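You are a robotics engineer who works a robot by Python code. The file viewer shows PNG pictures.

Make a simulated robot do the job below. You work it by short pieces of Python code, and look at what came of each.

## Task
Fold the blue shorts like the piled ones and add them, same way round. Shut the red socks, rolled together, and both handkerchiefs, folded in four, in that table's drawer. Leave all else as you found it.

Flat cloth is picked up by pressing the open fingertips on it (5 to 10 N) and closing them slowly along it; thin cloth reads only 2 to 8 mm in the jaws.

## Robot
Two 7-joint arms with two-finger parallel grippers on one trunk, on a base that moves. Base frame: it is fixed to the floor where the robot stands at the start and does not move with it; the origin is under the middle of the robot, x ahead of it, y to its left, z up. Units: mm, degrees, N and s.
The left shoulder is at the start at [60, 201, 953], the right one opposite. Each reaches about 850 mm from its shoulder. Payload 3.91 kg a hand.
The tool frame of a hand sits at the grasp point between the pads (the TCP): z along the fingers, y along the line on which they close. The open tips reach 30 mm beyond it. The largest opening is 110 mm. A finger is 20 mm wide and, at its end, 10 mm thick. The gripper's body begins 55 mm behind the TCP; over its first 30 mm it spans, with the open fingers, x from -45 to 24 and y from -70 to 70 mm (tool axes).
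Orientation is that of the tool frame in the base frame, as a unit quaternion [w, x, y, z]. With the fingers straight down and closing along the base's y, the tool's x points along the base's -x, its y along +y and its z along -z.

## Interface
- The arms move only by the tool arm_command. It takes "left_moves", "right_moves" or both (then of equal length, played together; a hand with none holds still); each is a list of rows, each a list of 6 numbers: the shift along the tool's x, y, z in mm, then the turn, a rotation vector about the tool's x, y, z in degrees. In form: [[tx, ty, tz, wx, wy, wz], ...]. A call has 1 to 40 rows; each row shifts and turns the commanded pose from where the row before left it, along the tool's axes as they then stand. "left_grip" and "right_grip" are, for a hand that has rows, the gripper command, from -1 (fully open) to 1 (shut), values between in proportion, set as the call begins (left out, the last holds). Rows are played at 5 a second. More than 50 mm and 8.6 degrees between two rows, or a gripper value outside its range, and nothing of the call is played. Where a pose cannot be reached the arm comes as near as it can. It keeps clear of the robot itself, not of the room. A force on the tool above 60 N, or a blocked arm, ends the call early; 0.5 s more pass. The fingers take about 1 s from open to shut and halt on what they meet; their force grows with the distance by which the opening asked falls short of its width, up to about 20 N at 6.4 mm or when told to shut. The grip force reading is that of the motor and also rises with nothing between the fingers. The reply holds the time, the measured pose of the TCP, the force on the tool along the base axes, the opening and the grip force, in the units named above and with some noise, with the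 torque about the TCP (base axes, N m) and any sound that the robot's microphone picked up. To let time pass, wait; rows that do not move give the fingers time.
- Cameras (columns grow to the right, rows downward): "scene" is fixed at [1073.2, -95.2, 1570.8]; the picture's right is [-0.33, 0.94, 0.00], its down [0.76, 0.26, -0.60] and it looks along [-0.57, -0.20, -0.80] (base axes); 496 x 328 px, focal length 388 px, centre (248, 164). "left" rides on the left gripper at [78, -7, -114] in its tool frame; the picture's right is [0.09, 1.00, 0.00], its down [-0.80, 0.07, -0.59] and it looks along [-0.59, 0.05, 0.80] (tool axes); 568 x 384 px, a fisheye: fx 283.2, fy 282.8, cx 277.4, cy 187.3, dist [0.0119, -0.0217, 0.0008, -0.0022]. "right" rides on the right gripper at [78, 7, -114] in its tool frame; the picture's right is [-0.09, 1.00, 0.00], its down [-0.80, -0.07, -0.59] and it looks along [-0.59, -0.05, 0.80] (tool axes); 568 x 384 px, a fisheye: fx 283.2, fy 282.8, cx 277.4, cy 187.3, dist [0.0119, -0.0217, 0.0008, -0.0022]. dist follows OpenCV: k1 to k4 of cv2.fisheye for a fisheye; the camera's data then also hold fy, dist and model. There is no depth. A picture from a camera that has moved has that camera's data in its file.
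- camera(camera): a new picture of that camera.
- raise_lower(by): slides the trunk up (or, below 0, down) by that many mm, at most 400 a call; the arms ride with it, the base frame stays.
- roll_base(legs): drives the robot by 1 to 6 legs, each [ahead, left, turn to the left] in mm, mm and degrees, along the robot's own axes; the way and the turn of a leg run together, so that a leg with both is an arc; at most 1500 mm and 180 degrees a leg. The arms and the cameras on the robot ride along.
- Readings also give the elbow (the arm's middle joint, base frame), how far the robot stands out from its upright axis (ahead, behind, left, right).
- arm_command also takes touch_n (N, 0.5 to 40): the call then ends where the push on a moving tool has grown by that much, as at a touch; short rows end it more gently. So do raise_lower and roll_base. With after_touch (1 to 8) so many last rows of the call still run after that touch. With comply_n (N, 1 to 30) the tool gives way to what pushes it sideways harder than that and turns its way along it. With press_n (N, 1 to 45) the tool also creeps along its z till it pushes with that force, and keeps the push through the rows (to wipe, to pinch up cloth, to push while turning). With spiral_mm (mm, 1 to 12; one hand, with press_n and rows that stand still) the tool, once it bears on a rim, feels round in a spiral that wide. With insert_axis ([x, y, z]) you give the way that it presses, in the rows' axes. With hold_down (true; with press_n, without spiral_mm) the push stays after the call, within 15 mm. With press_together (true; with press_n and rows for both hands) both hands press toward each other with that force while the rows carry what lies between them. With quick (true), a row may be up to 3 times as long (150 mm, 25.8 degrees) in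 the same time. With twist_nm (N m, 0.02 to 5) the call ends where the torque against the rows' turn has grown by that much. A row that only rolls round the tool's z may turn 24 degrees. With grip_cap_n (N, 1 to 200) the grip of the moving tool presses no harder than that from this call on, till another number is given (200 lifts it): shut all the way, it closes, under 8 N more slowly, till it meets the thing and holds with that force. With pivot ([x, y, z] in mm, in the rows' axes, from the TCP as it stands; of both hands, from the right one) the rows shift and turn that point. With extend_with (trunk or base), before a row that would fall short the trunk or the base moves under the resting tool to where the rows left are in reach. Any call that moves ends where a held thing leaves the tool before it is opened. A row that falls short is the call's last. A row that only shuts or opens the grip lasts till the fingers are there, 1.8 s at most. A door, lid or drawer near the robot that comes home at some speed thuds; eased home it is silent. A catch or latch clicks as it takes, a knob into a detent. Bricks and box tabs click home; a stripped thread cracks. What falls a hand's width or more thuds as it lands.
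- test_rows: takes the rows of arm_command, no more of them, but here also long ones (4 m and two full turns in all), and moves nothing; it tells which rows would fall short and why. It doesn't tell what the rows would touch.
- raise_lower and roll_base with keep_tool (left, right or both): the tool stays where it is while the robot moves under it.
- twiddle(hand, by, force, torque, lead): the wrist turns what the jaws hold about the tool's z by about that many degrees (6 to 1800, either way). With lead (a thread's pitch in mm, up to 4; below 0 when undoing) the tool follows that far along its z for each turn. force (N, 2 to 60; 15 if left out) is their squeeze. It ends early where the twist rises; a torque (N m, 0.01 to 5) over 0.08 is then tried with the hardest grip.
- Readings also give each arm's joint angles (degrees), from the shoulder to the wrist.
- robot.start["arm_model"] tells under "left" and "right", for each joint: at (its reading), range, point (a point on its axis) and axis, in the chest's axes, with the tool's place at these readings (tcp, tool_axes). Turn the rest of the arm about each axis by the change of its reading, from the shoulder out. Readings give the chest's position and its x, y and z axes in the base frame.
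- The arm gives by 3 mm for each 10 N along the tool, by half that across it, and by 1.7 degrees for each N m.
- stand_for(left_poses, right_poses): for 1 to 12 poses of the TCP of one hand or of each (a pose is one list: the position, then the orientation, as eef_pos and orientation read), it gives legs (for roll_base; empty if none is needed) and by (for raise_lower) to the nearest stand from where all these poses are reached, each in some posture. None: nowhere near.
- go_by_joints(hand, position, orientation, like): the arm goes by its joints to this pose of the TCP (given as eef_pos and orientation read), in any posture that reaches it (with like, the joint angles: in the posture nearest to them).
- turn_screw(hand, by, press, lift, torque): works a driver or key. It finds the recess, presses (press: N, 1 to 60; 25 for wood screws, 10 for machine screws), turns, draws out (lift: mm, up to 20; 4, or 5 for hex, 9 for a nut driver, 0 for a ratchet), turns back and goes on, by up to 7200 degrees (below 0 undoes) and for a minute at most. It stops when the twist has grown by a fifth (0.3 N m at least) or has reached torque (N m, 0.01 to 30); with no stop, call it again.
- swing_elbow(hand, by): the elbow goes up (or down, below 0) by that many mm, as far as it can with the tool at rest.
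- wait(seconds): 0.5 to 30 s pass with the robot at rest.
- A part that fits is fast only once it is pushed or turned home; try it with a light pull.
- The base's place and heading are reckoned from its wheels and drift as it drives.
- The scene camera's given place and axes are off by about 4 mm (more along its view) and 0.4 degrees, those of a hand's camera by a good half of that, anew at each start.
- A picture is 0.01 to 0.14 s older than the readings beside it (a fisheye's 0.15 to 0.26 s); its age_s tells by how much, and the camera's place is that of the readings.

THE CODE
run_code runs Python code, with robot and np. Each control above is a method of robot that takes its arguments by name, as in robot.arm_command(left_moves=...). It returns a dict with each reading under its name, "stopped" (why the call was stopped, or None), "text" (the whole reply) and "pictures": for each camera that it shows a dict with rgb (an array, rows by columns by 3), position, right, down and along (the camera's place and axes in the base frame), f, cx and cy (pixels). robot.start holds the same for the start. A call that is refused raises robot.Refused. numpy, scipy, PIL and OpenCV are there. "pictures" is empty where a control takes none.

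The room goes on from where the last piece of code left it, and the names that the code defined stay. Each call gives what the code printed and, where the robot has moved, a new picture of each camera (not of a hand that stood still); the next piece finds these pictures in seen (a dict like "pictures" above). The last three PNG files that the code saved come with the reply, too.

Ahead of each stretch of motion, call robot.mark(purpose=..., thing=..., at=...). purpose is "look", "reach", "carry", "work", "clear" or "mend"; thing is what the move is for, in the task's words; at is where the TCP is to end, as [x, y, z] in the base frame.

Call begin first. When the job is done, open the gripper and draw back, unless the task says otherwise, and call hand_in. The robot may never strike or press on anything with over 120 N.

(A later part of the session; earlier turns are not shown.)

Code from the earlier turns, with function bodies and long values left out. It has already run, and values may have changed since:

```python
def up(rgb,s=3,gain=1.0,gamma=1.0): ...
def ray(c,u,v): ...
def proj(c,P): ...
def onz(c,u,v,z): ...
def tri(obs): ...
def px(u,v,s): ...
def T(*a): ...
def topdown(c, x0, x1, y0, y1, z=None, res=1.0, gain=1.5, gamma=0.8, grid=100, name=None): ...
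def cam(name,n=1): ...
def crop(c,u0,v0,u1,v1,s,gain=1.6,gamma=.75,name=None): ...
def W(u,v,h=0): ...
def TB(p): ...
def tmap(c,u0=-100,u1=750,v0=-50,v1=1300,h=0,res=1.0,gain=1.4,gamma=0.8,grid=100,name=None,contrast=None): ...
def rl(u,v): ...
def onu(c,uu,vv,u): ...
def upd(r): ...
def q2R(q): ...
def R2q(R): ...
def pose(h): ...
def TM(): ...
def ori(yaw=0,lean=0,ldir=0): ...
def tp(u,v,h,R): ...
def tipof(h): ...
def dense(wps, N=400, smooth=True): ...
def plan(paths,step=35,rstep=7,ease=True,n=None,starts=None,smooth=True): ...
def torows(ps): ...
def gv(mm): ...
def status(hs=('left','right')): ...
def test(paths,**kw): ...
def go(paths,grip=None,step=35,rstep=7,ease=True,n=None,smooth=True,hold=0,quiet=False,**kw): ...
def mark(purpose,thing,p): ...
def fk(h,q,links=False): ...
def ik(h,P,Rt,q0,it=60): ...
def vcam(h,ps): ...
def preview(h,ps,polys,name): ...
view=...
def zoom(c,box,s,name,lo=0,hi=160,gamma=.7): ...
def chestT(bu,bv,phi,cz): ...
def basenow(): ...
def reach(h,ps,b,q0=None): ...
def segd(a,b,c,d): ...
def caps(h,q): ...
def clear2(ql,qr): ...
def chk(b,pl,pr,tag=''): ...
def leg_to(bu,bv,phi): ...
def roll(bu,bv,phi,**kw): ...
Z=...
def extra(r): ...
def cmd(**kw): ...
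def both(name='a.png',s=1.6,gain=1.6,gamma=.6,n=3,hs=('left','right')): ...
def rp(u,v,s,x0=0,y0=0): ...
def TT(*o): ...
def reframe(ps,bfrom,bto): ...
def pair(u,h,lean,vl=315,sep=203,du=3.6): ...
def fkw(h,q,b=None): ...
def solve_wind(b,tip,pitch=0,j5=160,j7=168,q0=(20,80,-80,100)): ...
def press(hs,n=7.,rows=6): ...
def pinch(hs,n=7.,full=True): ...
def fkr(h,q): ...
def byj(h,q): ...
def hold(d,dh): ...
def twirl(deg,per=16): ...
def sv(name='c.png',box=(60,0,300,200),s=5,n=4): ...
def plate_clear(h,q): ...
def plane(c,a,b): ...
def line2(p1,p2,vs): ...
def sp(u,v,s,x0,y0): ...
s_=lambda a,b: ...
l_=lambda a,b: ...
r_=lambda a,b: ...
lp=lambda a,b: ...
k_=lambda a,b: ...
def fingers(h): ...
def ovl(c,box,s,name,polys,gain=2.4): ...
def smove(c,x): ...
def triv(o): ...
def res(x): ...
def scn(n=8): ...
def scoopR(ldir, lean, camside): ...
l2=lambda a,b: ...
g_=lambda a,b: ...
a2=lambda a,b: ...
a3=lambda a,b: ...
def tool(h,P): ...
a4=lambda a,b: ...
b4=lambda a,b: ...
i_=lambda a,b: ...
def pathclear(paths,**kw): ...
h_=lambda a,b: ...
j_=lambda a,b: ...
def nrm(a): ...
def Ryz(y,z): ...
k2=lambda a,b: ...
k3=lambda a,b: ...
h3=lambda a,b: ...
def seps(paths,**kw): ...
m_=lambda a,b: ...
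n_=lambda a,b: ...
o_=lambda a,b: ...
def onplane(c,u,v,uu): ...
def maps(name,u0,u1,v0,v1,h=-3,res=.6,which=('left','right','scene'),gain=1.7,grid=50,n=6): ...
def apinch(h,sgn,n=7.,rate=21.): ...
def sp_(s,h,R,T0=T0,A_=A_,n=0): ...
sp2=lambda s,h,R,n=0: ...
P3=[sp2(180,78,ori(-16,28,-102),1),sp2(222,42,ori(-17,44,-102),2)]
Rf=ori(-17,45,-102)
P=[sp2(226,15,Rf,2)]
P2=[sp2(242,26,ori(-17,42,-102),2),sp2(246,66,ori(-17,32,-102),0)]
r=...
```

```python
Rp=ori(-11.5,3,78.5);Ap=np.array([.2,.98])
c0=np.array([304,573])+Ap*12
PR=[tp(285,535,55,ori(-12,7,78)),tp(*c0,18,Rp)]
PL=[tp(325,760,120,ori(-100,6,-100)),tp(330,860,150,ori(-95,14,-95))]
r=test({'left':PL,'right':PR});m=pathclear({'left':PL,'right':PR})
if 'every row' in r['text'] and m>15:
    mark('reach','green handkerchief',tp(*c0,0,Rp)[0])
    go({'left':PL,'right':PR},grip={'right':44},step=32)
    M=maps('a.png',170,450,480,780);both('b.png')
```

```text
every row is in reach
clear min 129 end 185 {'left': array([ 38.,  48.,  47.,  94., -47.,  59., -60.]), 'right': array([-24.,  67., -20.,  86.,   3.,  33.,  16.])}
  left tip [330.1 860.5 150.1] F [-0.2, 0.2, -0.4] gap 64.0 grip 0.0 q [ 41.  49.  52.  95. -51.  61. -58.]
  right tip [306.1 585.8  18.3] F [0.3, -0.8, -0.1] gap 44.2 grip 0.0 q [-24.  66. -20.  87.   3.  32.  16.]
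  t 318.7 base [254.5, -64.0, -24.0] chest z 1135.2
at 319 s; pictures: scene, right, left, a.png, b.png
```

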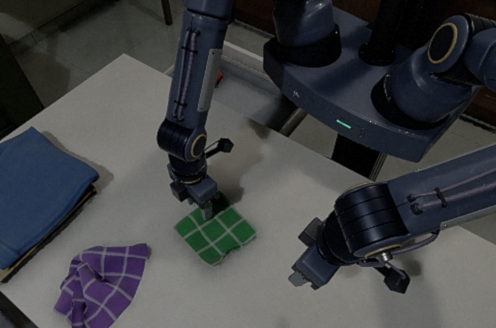

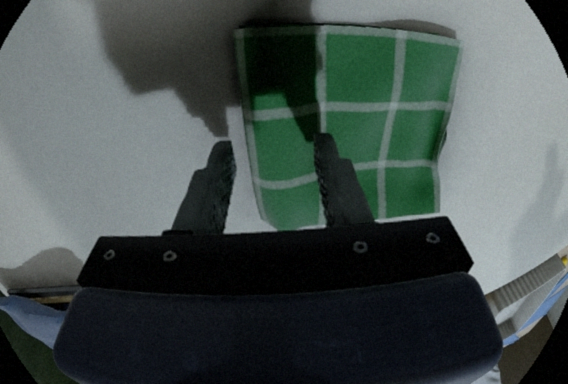

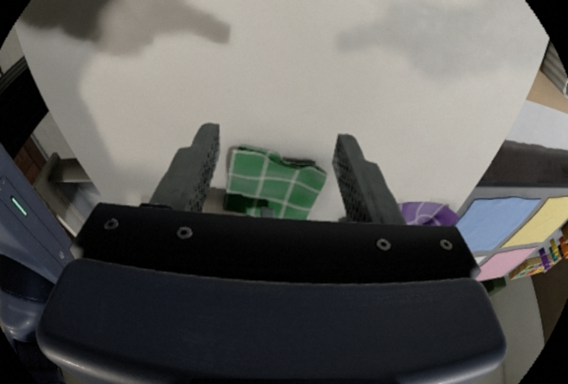

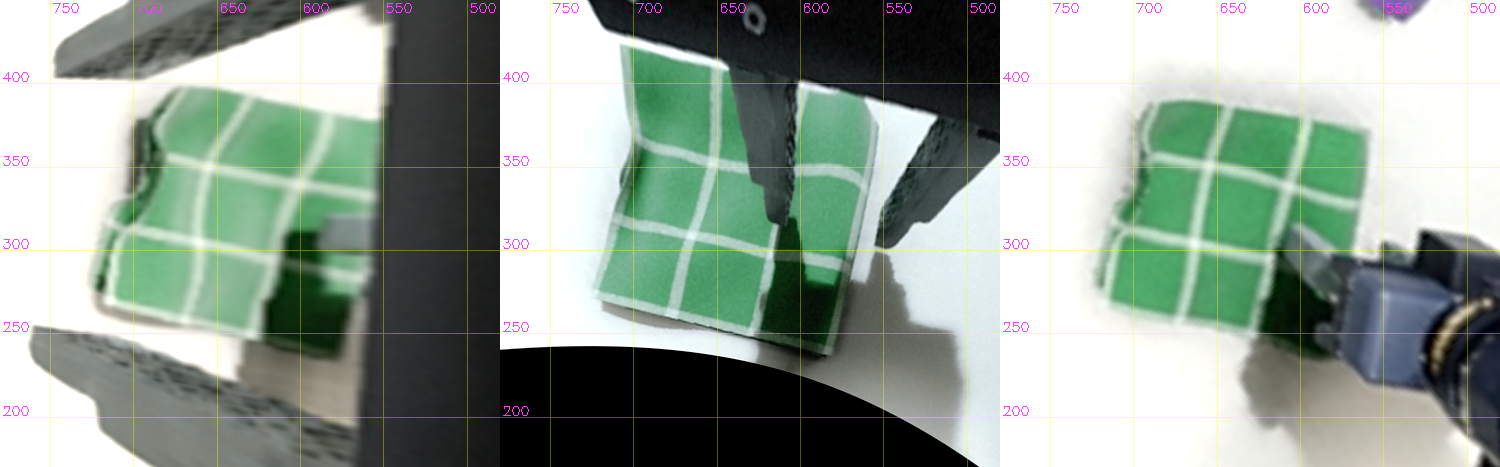

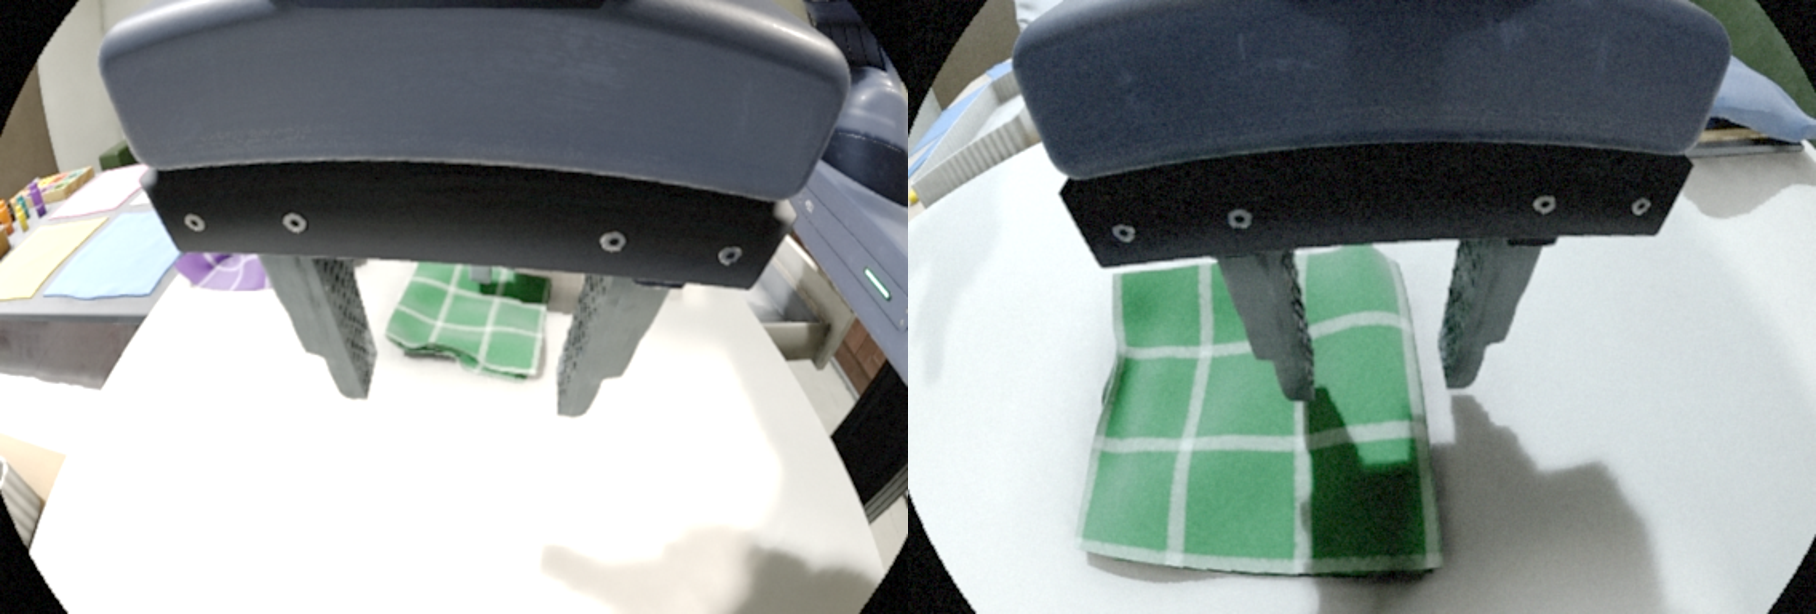

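```python
go({'right':[tp(305,580.5,4,Rp)]},n=2,quiet=True)
press(['right'],n=6,rows=5)
apinch('right',+1,n=6)
M=maps('a.png',170,450,480,780);both('b.png')
```

```text
right tip [305.2 579.4  -2.6] F [-0.5, -2.0, 6.6] gap 44.5 grip 0.8 q [-23.  69. -20.  86.   3.  31.  16.]
  t 320.7 base [254.4, -64.0, -24.0] chest z 1135.4
  right tip [309.9 600.1  -2.2] F [-0.7, -2.1, 6.4] gap 12.0 grip 7.7 q [-25.  70. -20.  84.   4.  32.  18.]
  t 323.3 base [254.4, -64.0, -24.0] chest z 1135.2
  right tip [310.  600.3  -2.2] F [0.1, -0.9, 6.5] gap 10.9 grip 20.1 q [-25.  70. -20.  84.   4.  32.  18.]
  t 323.9 base [254.5, -64.0, -24.0] chest z 1135.3
at 324 s; pictures: scene, right, a.png, b.png
```

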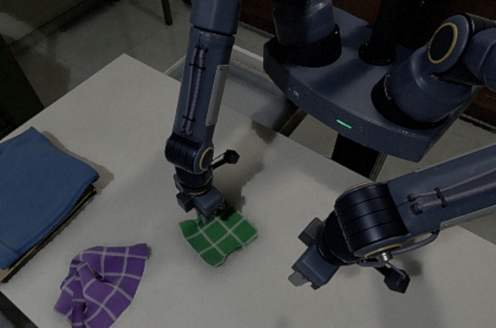

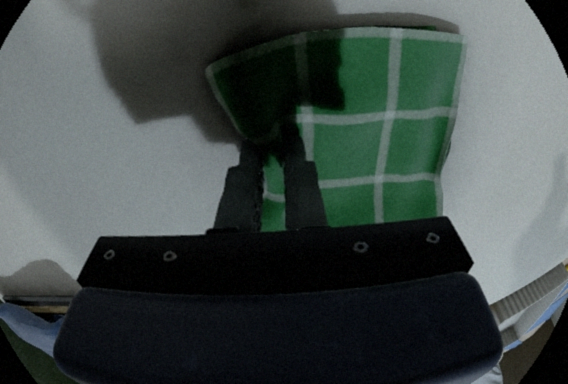

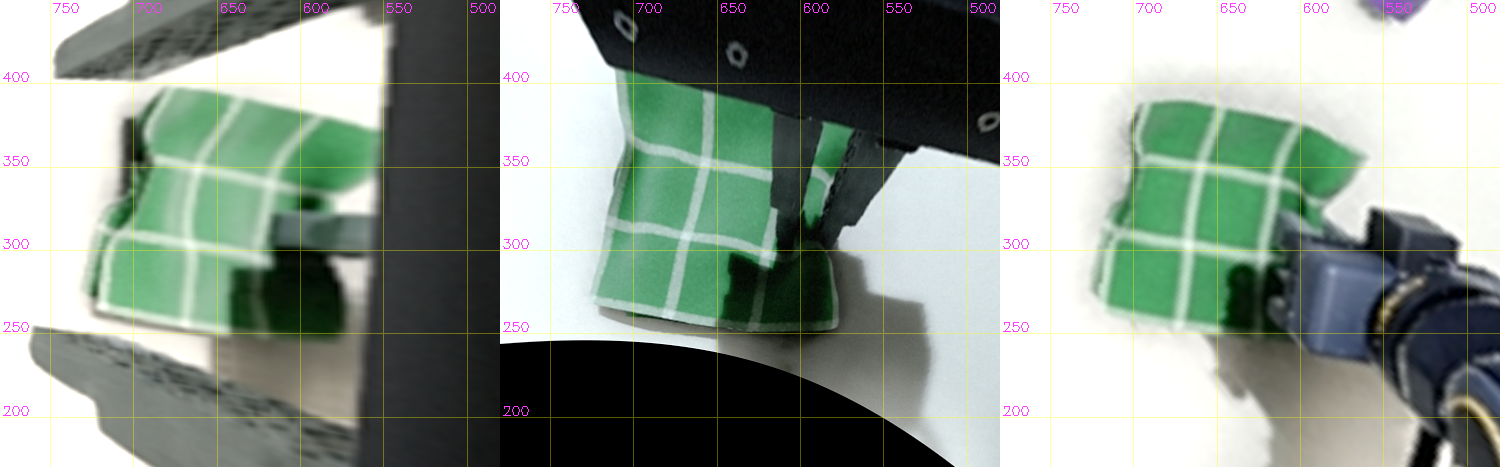

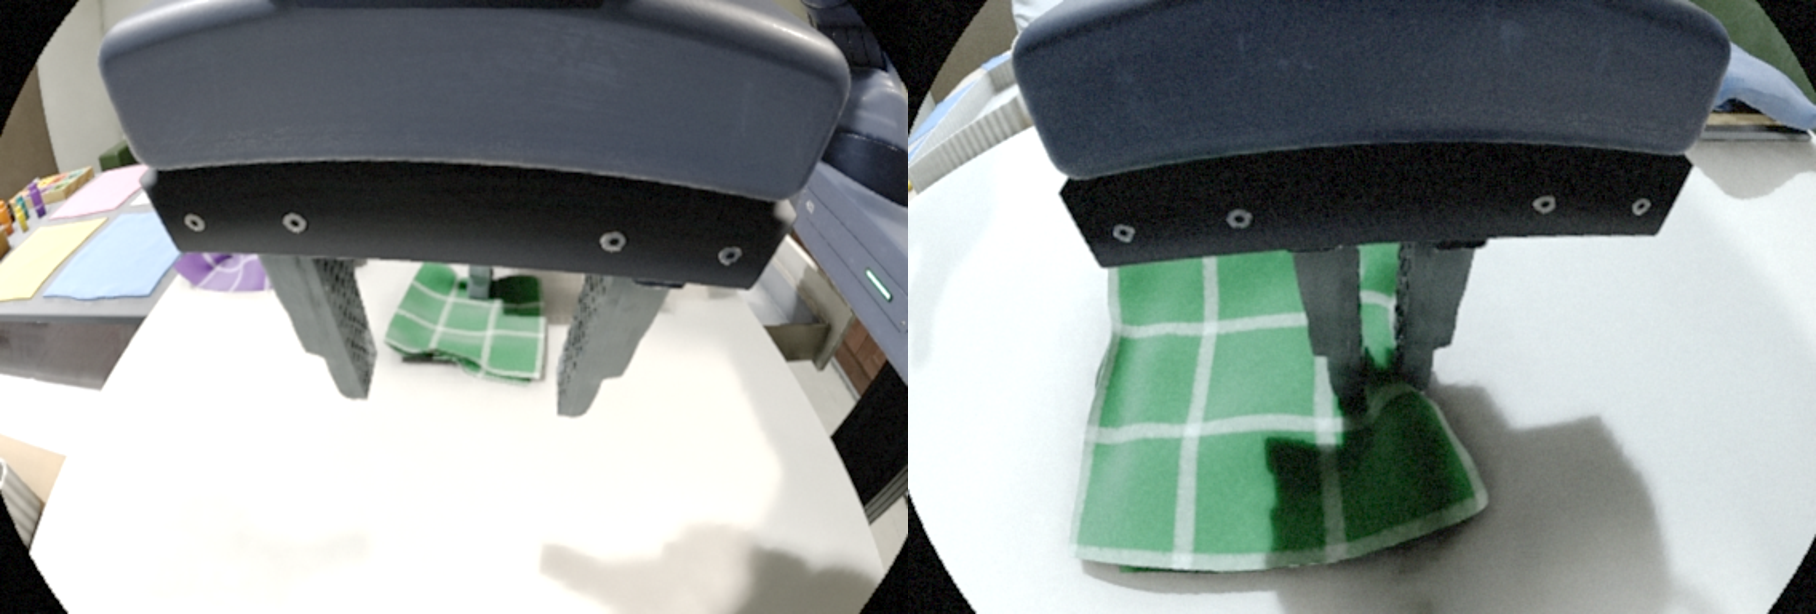

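```python
UC=-84
PD=[tp(312,622,65,ori(-11,3,78)),tp(295,600,150,ori(-9,4,80)),tp(150,480,165,ori(-5,8,85)),tp(5,402,155,ori(-1,14,90)),tp(-68,392,135,ori(0,18,90)),tp(UC,392,45,ori(0,20,90))]
r=test({'right':PD});pathclear({'right':PD})
if 'every row' in r['text']:
    mark('carry','green handkerchief',tp(UC,285,-122,ori(0,34,90))[0])
    go({'right':PD},step=32,hold=1)
    c=cam('right',6);view(c,2,name='a.png');sv('c.png',(150,30,330,180),6)
    tmap(c,-300,60,150,620,h=-133,res=.6,grid=50,gain=2.0,name='b.png')
```

```text
every row is in reach
clear min 146 end 293 {'left': array([ 41.,  49.,  52.,  95., -51.,  61., -58.]), 'right': array([ 48.,  29., -17., 140.,  23.,  14., -93.])}
  right tip [-84.2 390.5  43.6] F [0.6, -1.1, -0.7] gap 10.9 grip 19.9 q [ 48.  30. -18. 140.  27.  15. -97.]
  t 329.0 base [254.4, -64.0, -24.0] chest z 1135.2
at 330 s; pictures: scene, right, a.png, c.png, b.png
```

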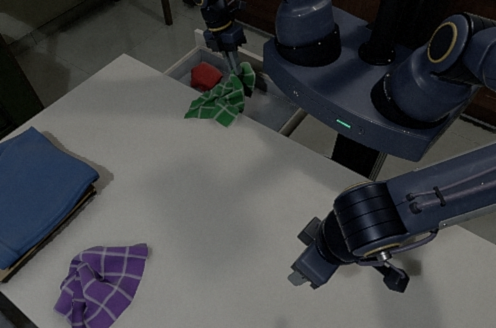

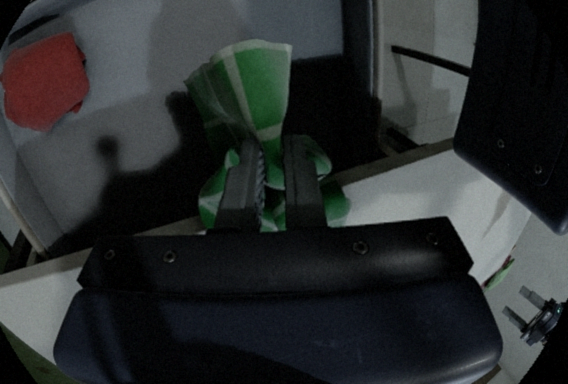

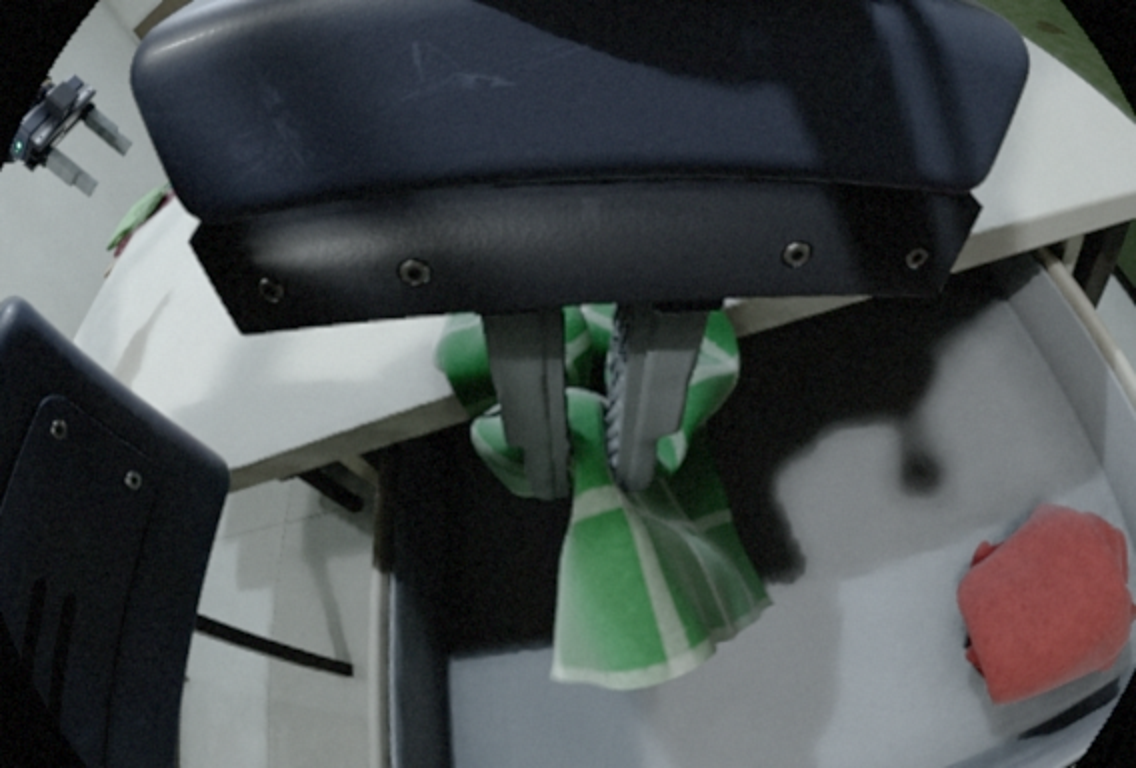

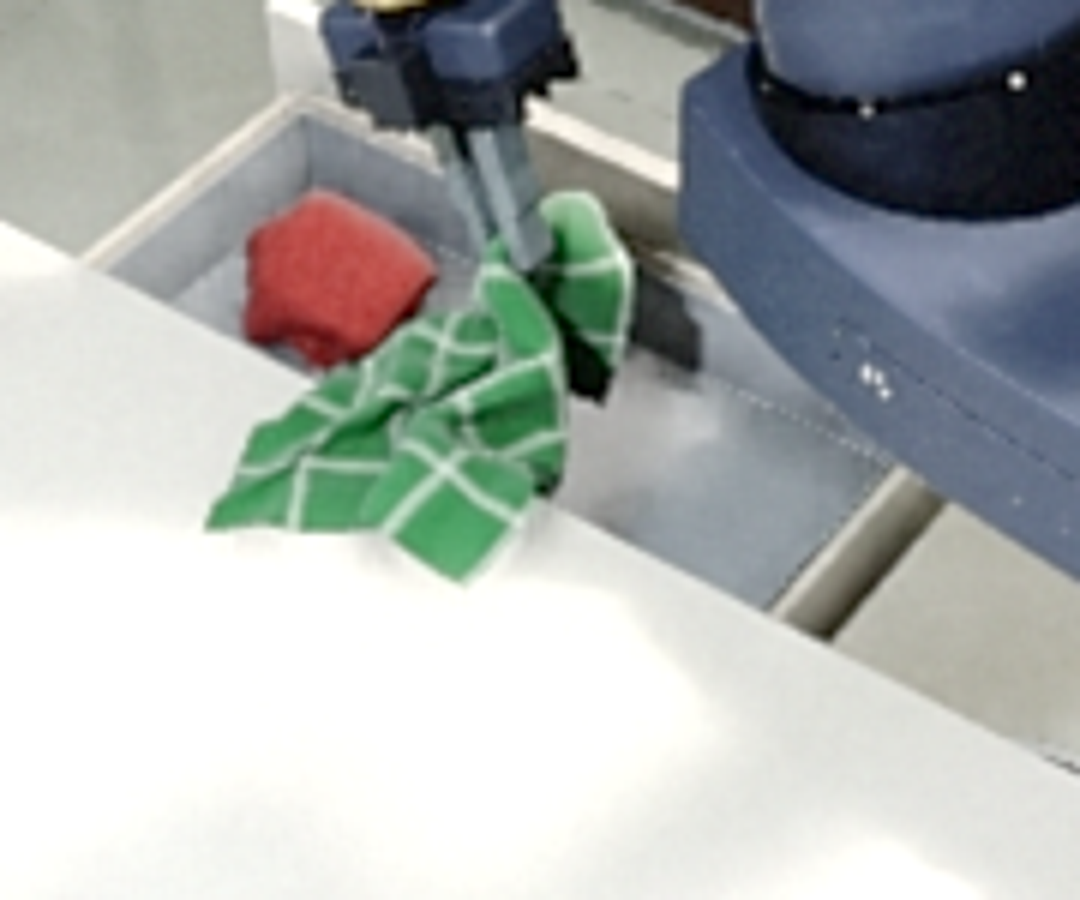

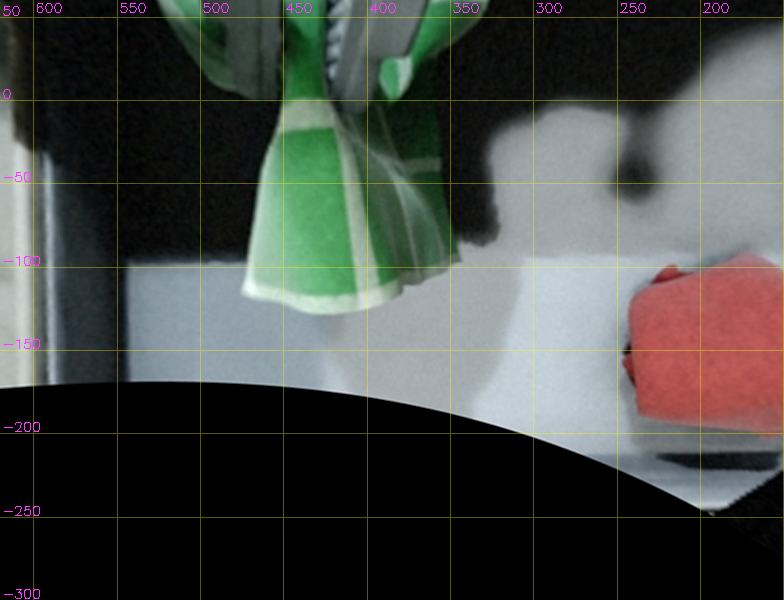

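```python
SX=scn(14);crop(SX,175,50,275,140,10,gain=2.4,gamma=.7,name='a.png')
tmap(SX,-120,200,220,560,h=0,res=.4,grid=50,gain=2.2,name='b.png')
both('c.png')
```

```text
at 330 s; pictures: a.png, b.png, c.png
```

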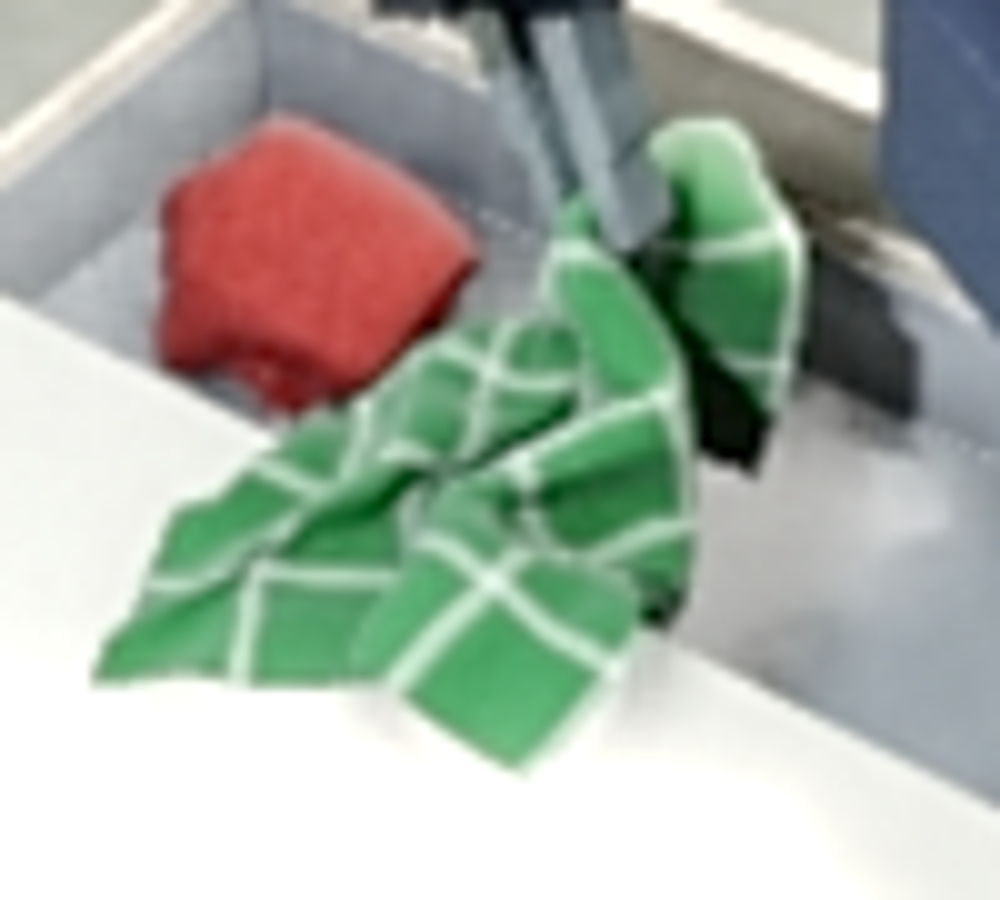

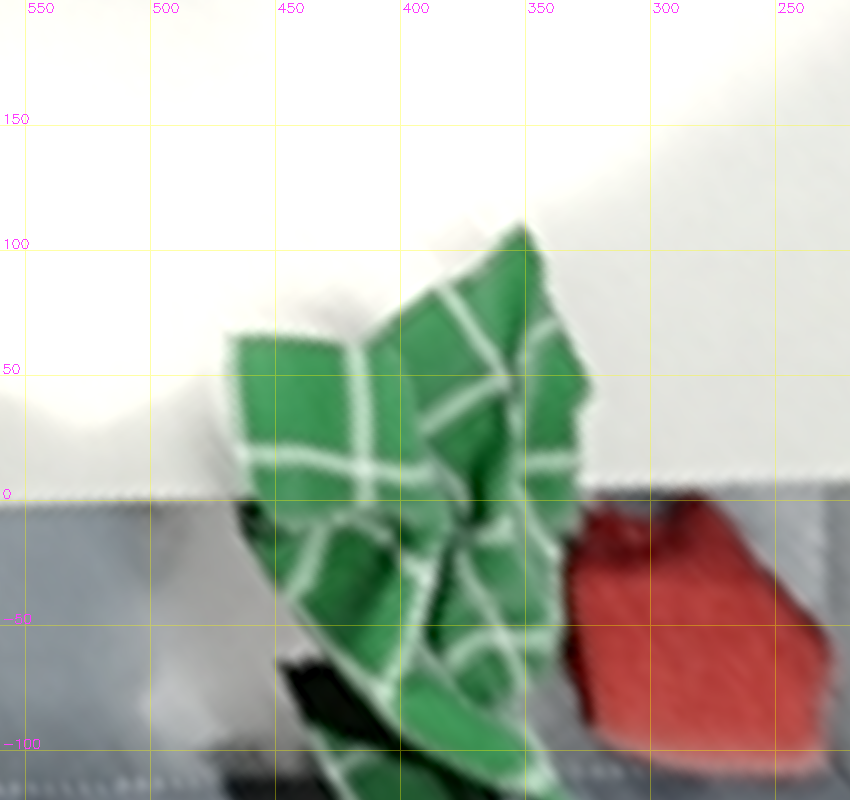

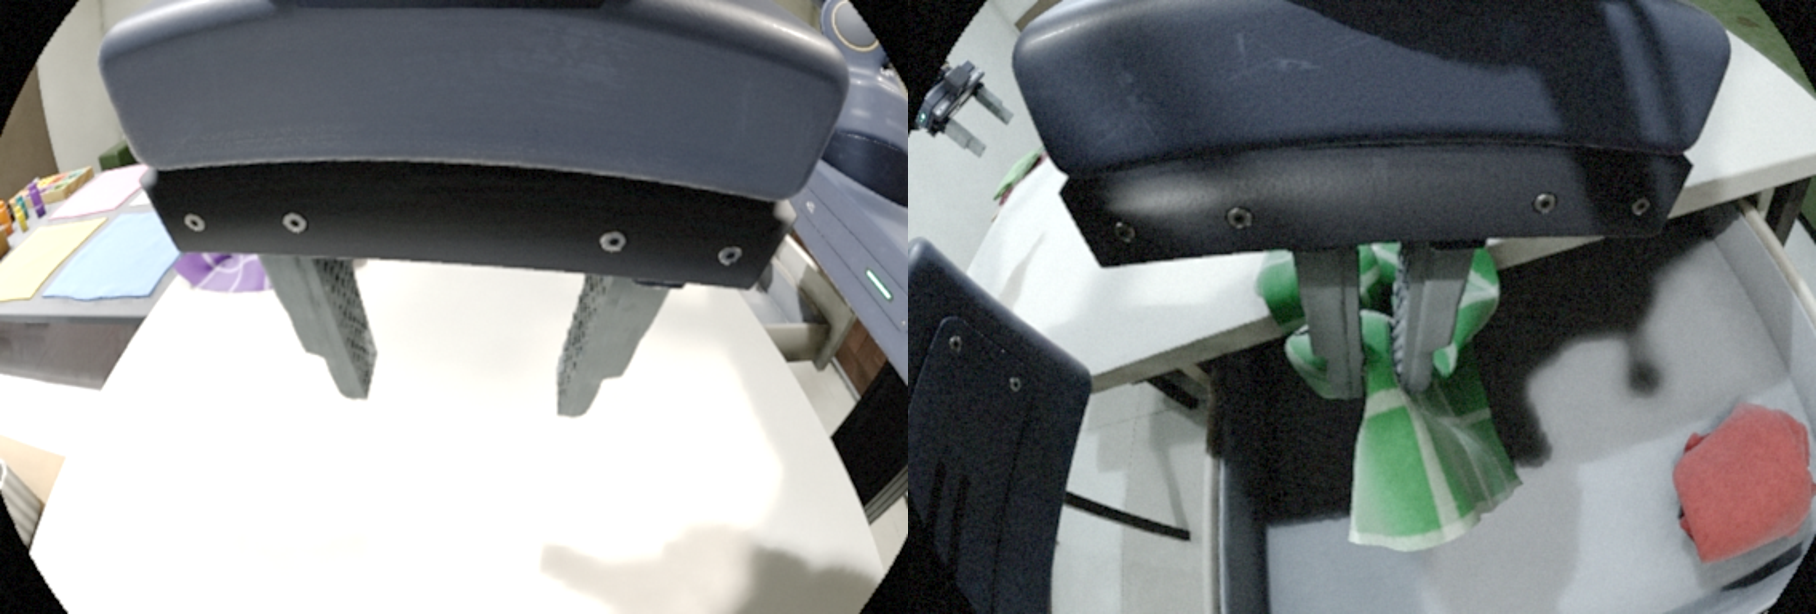

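```python
PR=[tp(-55,392,135,ori(0,16,90)),tp(55,420,235,ori(0,8,90)),tp(135,600,275,ori(0,2,90)),tp(175,725,255,ori(0,0)),tp(285,735,135,ori(0,6,0)),tp(420,735,22,ori(0,14,0))]
PL=[tp(315,885,155,ori(-95,13,-95)),tp(280,935,165,ori(-93,13,-93)),tp(245,985,170,ori(-92,14,-92)),tp(225,1010,170,ori(-90,15,-90)),tp(220,1010,165,ori(-90,15,-90)),tp(215,1000,160,ori(-90,15,-90))]
r=test({'left':PL,'right':PR});m=pathclear({'left':PL,'right':PR})
if 'every row' in r['text'] and m>15:
    mark('mend','green handkerchief',PR[-1][0])
    go({'left':PL,'right':PR},step=32)
    M=maps('a.png',100,520,560,900,res=.6);both('b.png')
```

```text
every row is in reach
clear min 178 end 226 {'left': array([ 69.,  26.,  49., 113., -32.,  49., -85.]), 'right': array([-29.,  83.,  -6.,  55., -25.,  41.,  38.])}
  left tip [ 214.3 1001.   159.8] F [0.0, 0.1, -0.5] gap 64.0 grip 0.0 q [ 77.  32.  62. 114. -41.  53. -77.]
  right tip [420.3 736.2  22. ] F [0.3, -1.0, -0.2] gap 10.9 grip 19.6 q [-30.  82.  -7.  56. -23.  41.  37.]
  t 336.2 base [254.4, -64.0, -24.0] chest z 1135.5
at 337 s; pictures: scene, right, left, a.png, b.png
```

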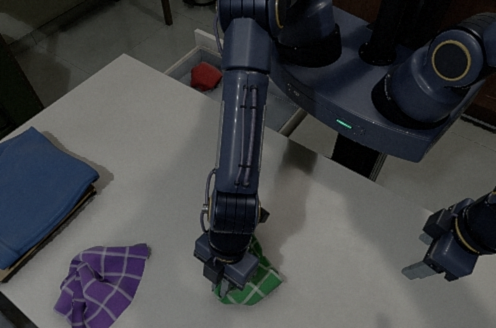

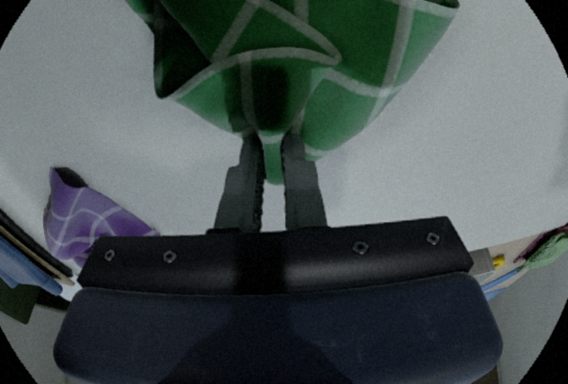

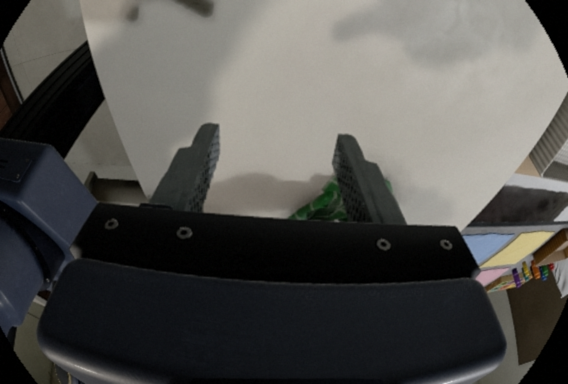

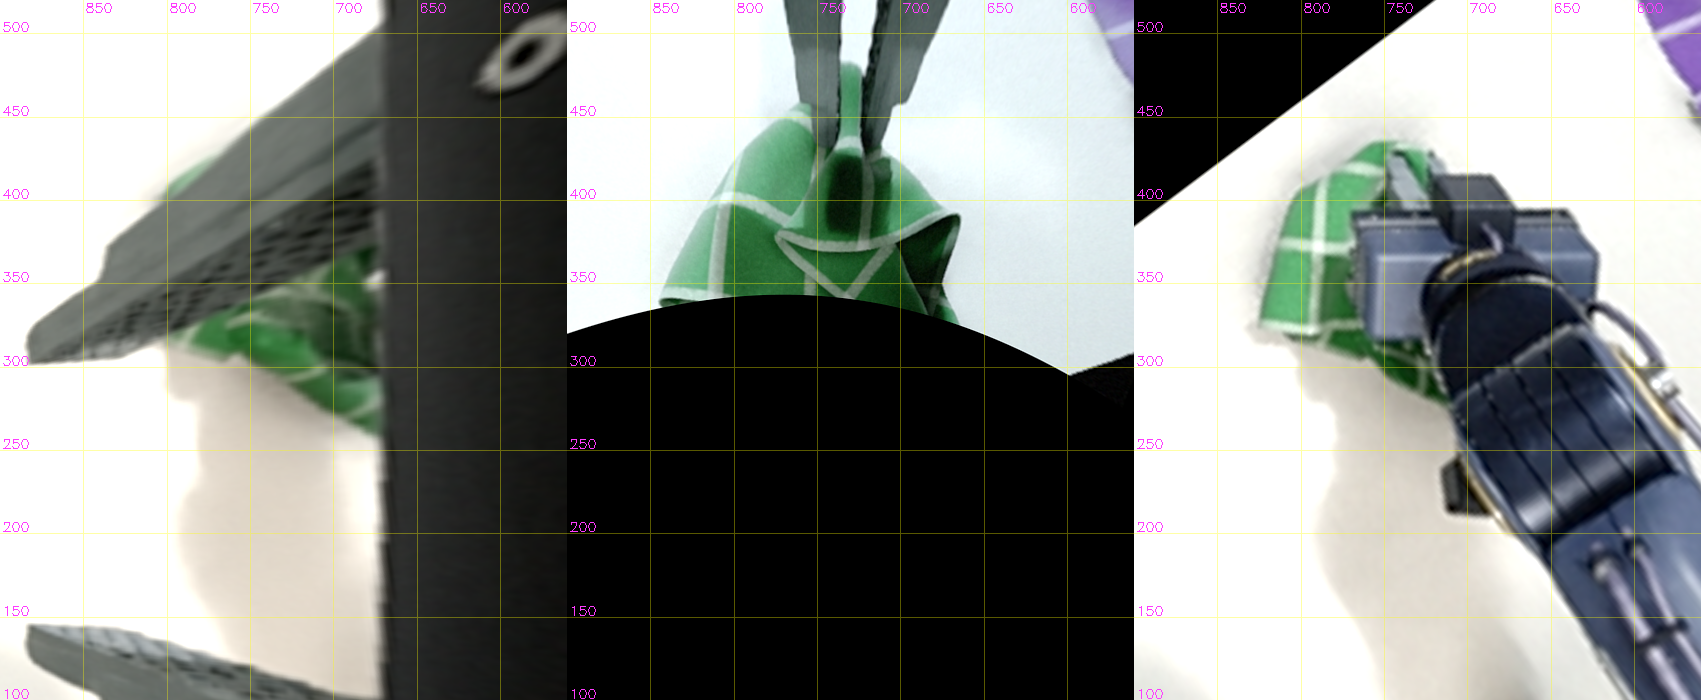

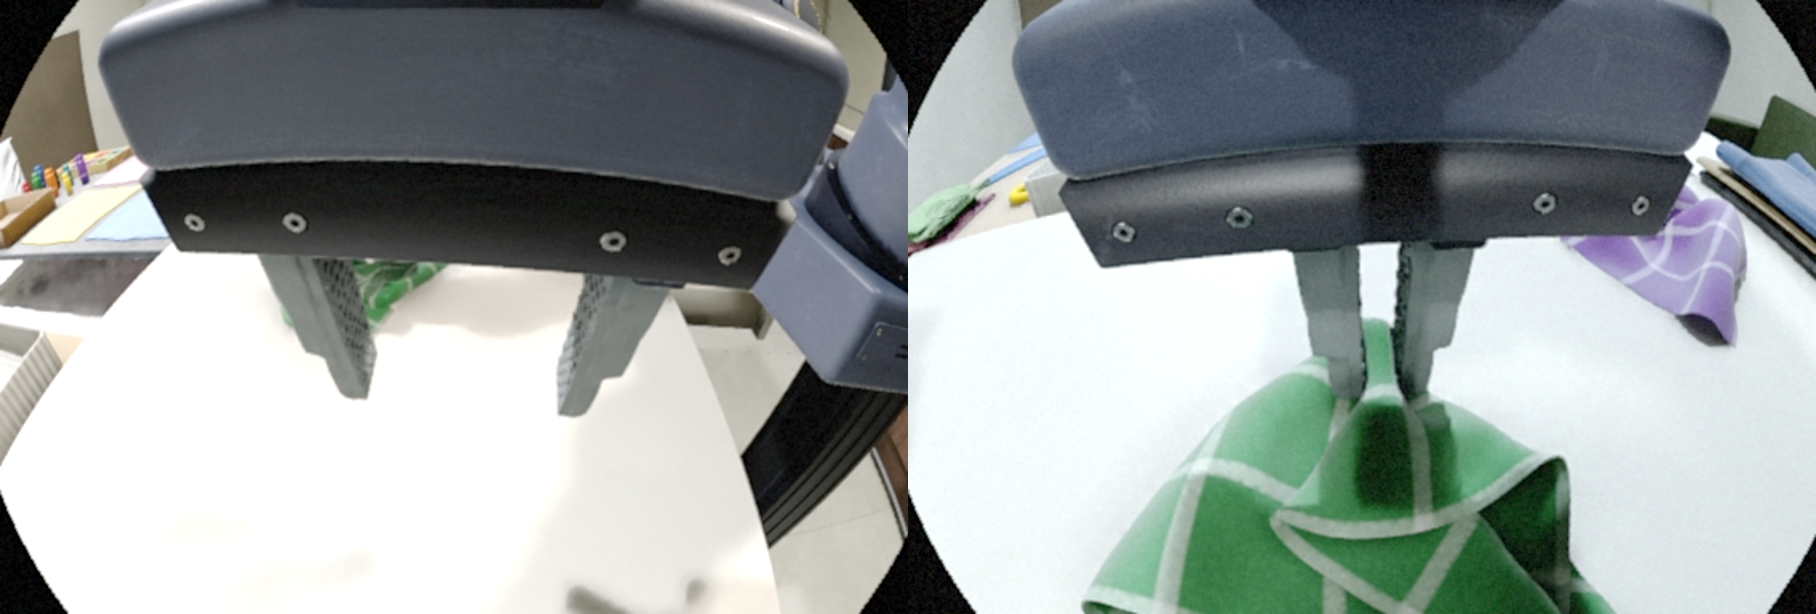

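```python
PR=[tp(420,733,60,ori(0,12,0)),tp(340,660,130,ori(25,10,10)),tp(225,600,125,ori(55,12,55))]
PL=[tp(218,990,158,ori(-88,15,-88)),tp(228,935,145,ori(-75,13,-75)),tp(235,880,125,ori(-55,12,-55))]
r=test({'left':PL,'right':PR});m=pathclear({'left':PL,'right':PR})
if 'every row' in r['text'] and m>15:
    mark('mend','green handkerchief',PR[-1][0])
    cmd(right_moves=[Z]*2,right_grip=gv(64))
    go({'left':PL,'right':PR},step=32)
    M=maps('a.png',130,480,560,900,res=.55);both('b.png');sv('c.png',(180,190,320,320),7,n=8)
```

```text
every row is in reach
clear min 189 end 192 {'left': array([ 37.,  32.,  35., 123., -56.,  33.,  -8.]), 'right': array([ -9.,  41.,   9., 113., -35.,  29., -17.])}
  left tip [235.8 879.4 125. ] F [0.1, -0.1, -0.5] gap 64.0 grip 0.1 q [ 40.  33.  38. 123. -59.  35.  -6.]
  right tip [224.9 600.2 125.3] F [0.6, -1.2, -0.5] gap 64.2 grip 0.1 q [-10.  40.   8. 114. -36.  28. -16.]
  t 340.8 base [254.5, -64.0, -24.0] chest z 1135.1
at 341 s; pictures: scene, right, left, a.png, b.png, c.png
```

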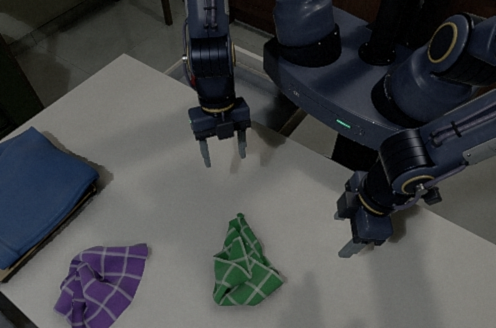

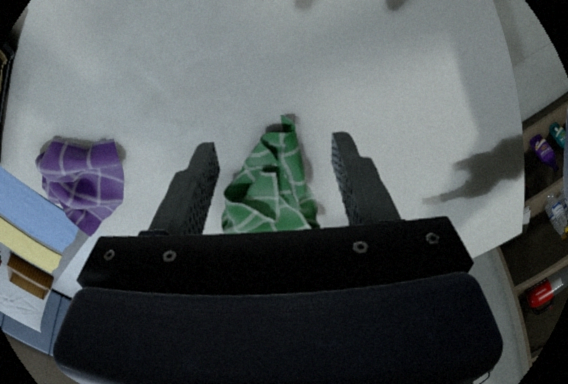

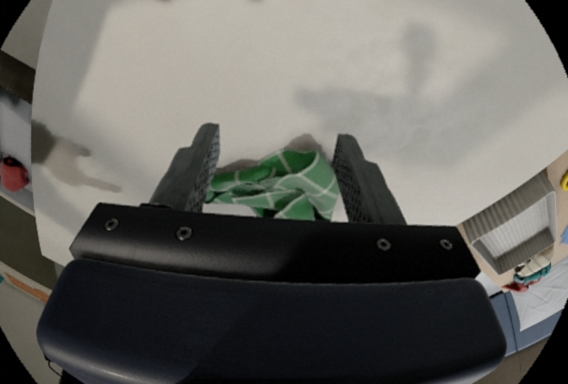

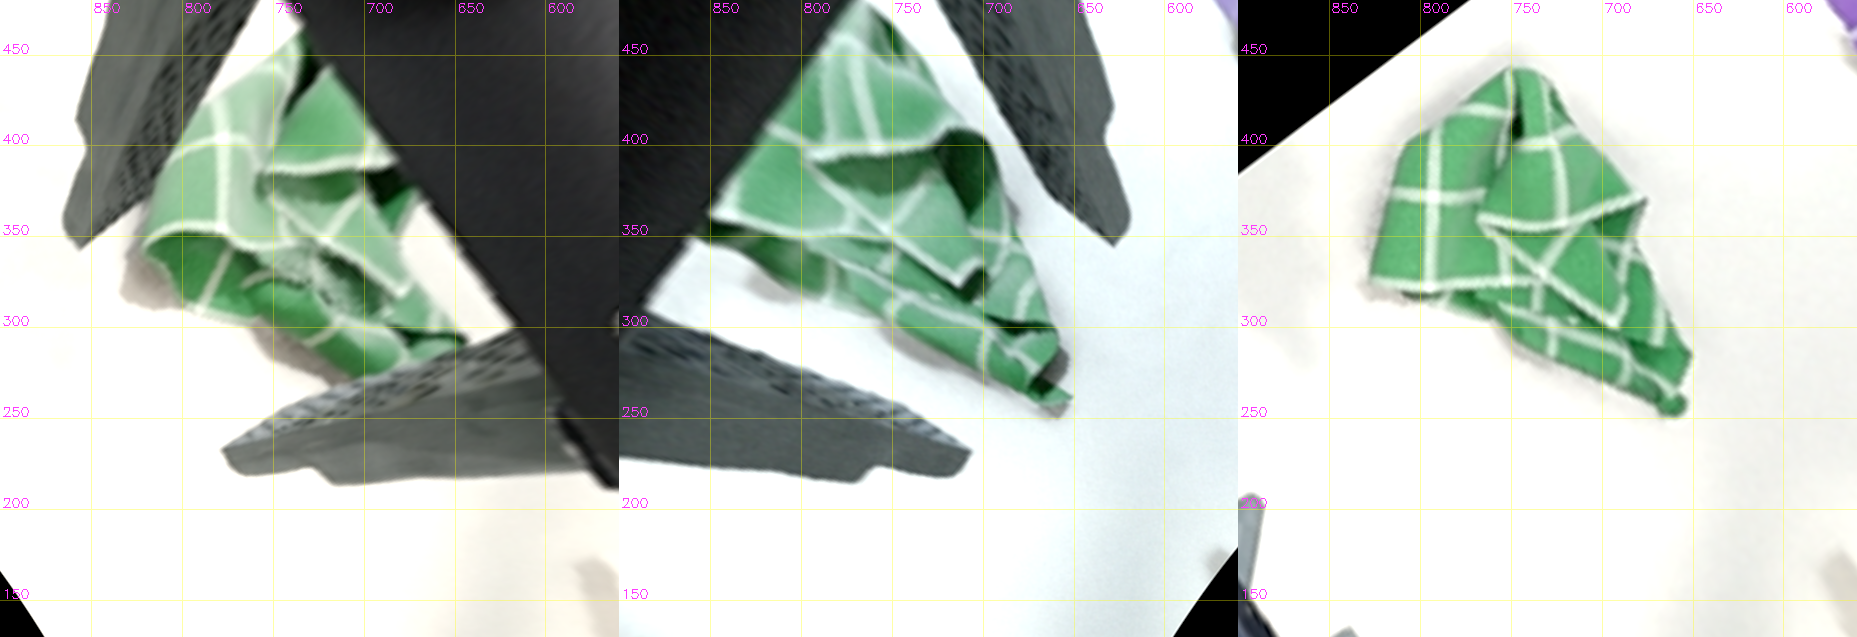

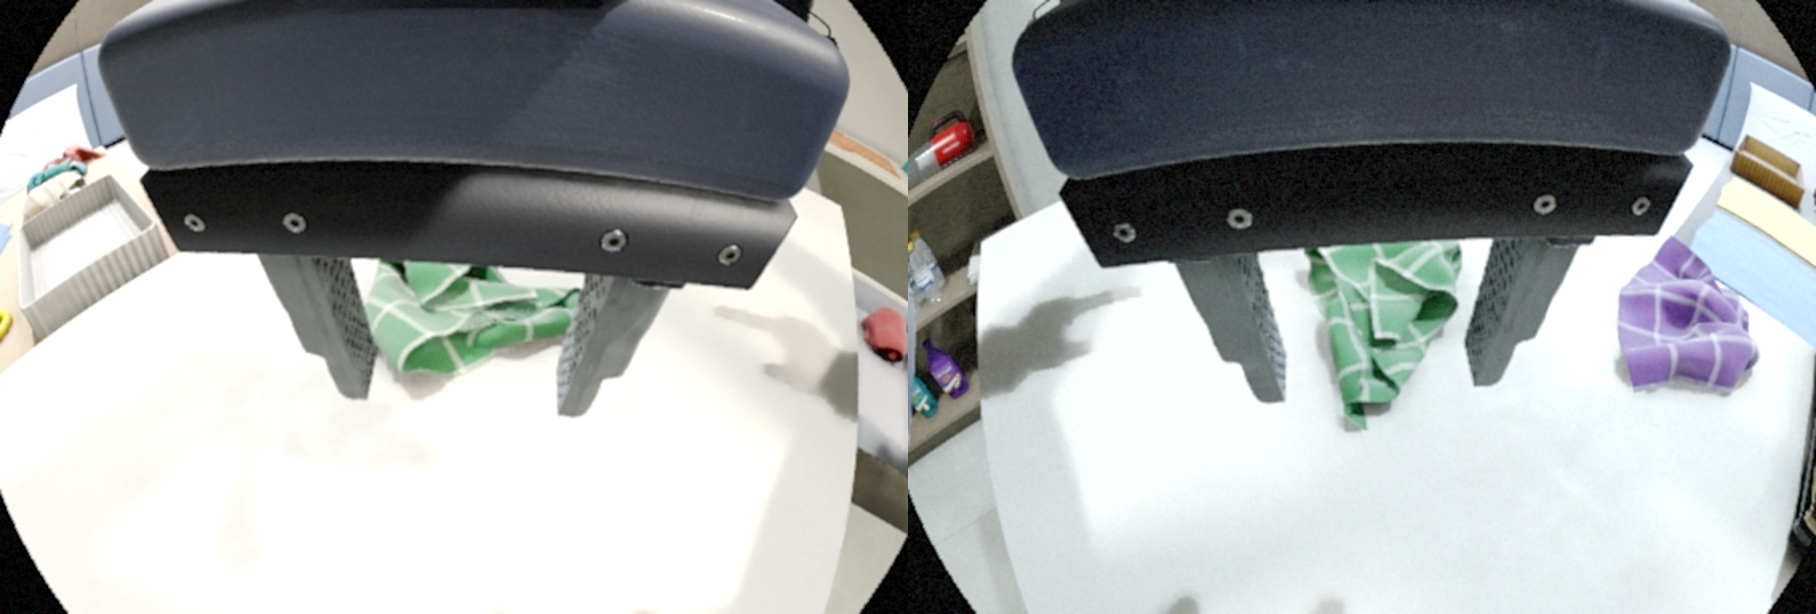

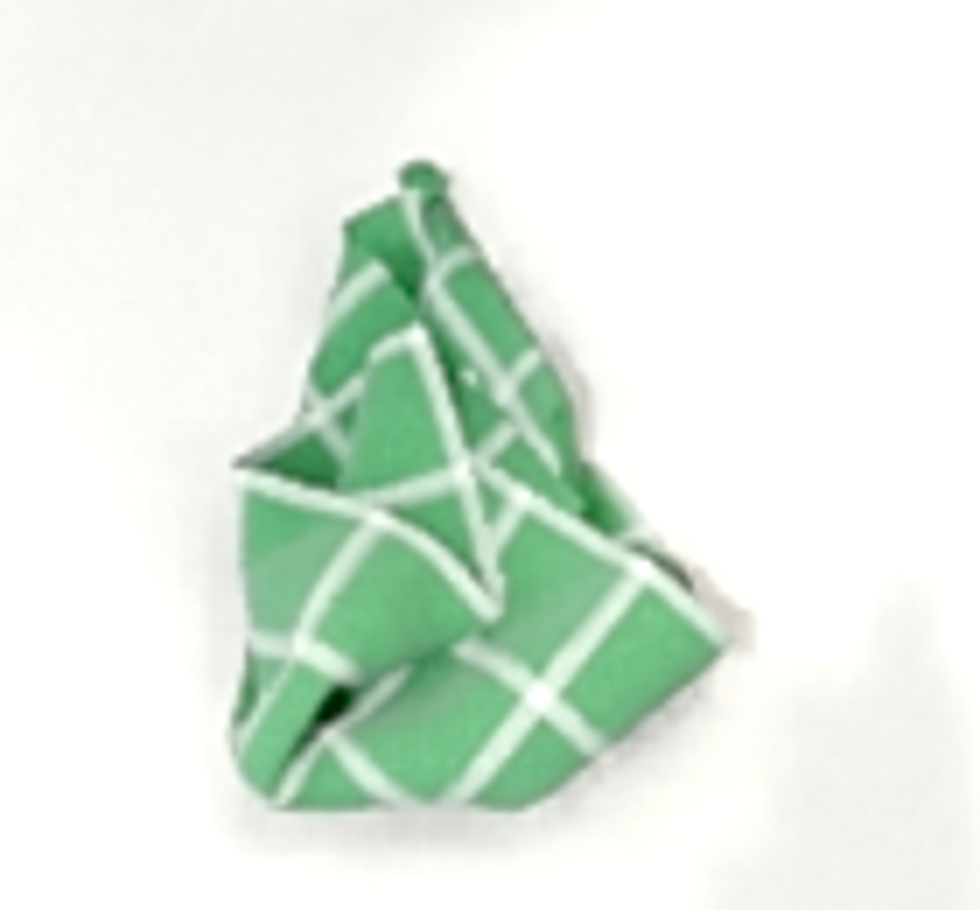

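```python
XR=cam('right',12);XL=cam('left',12);XS=scn(14)
zoom(XR,(235,145,360,280),8,'a.png',hi=120);zoom(XL,(220,155,375,250),8,'b.png',hi=130);crop(XS,205,205,292,312,10,gain=2.4,gamma=.8,name='c.png')
```

```text
at 341 s; pictures: a.png, b.png, c.png
```

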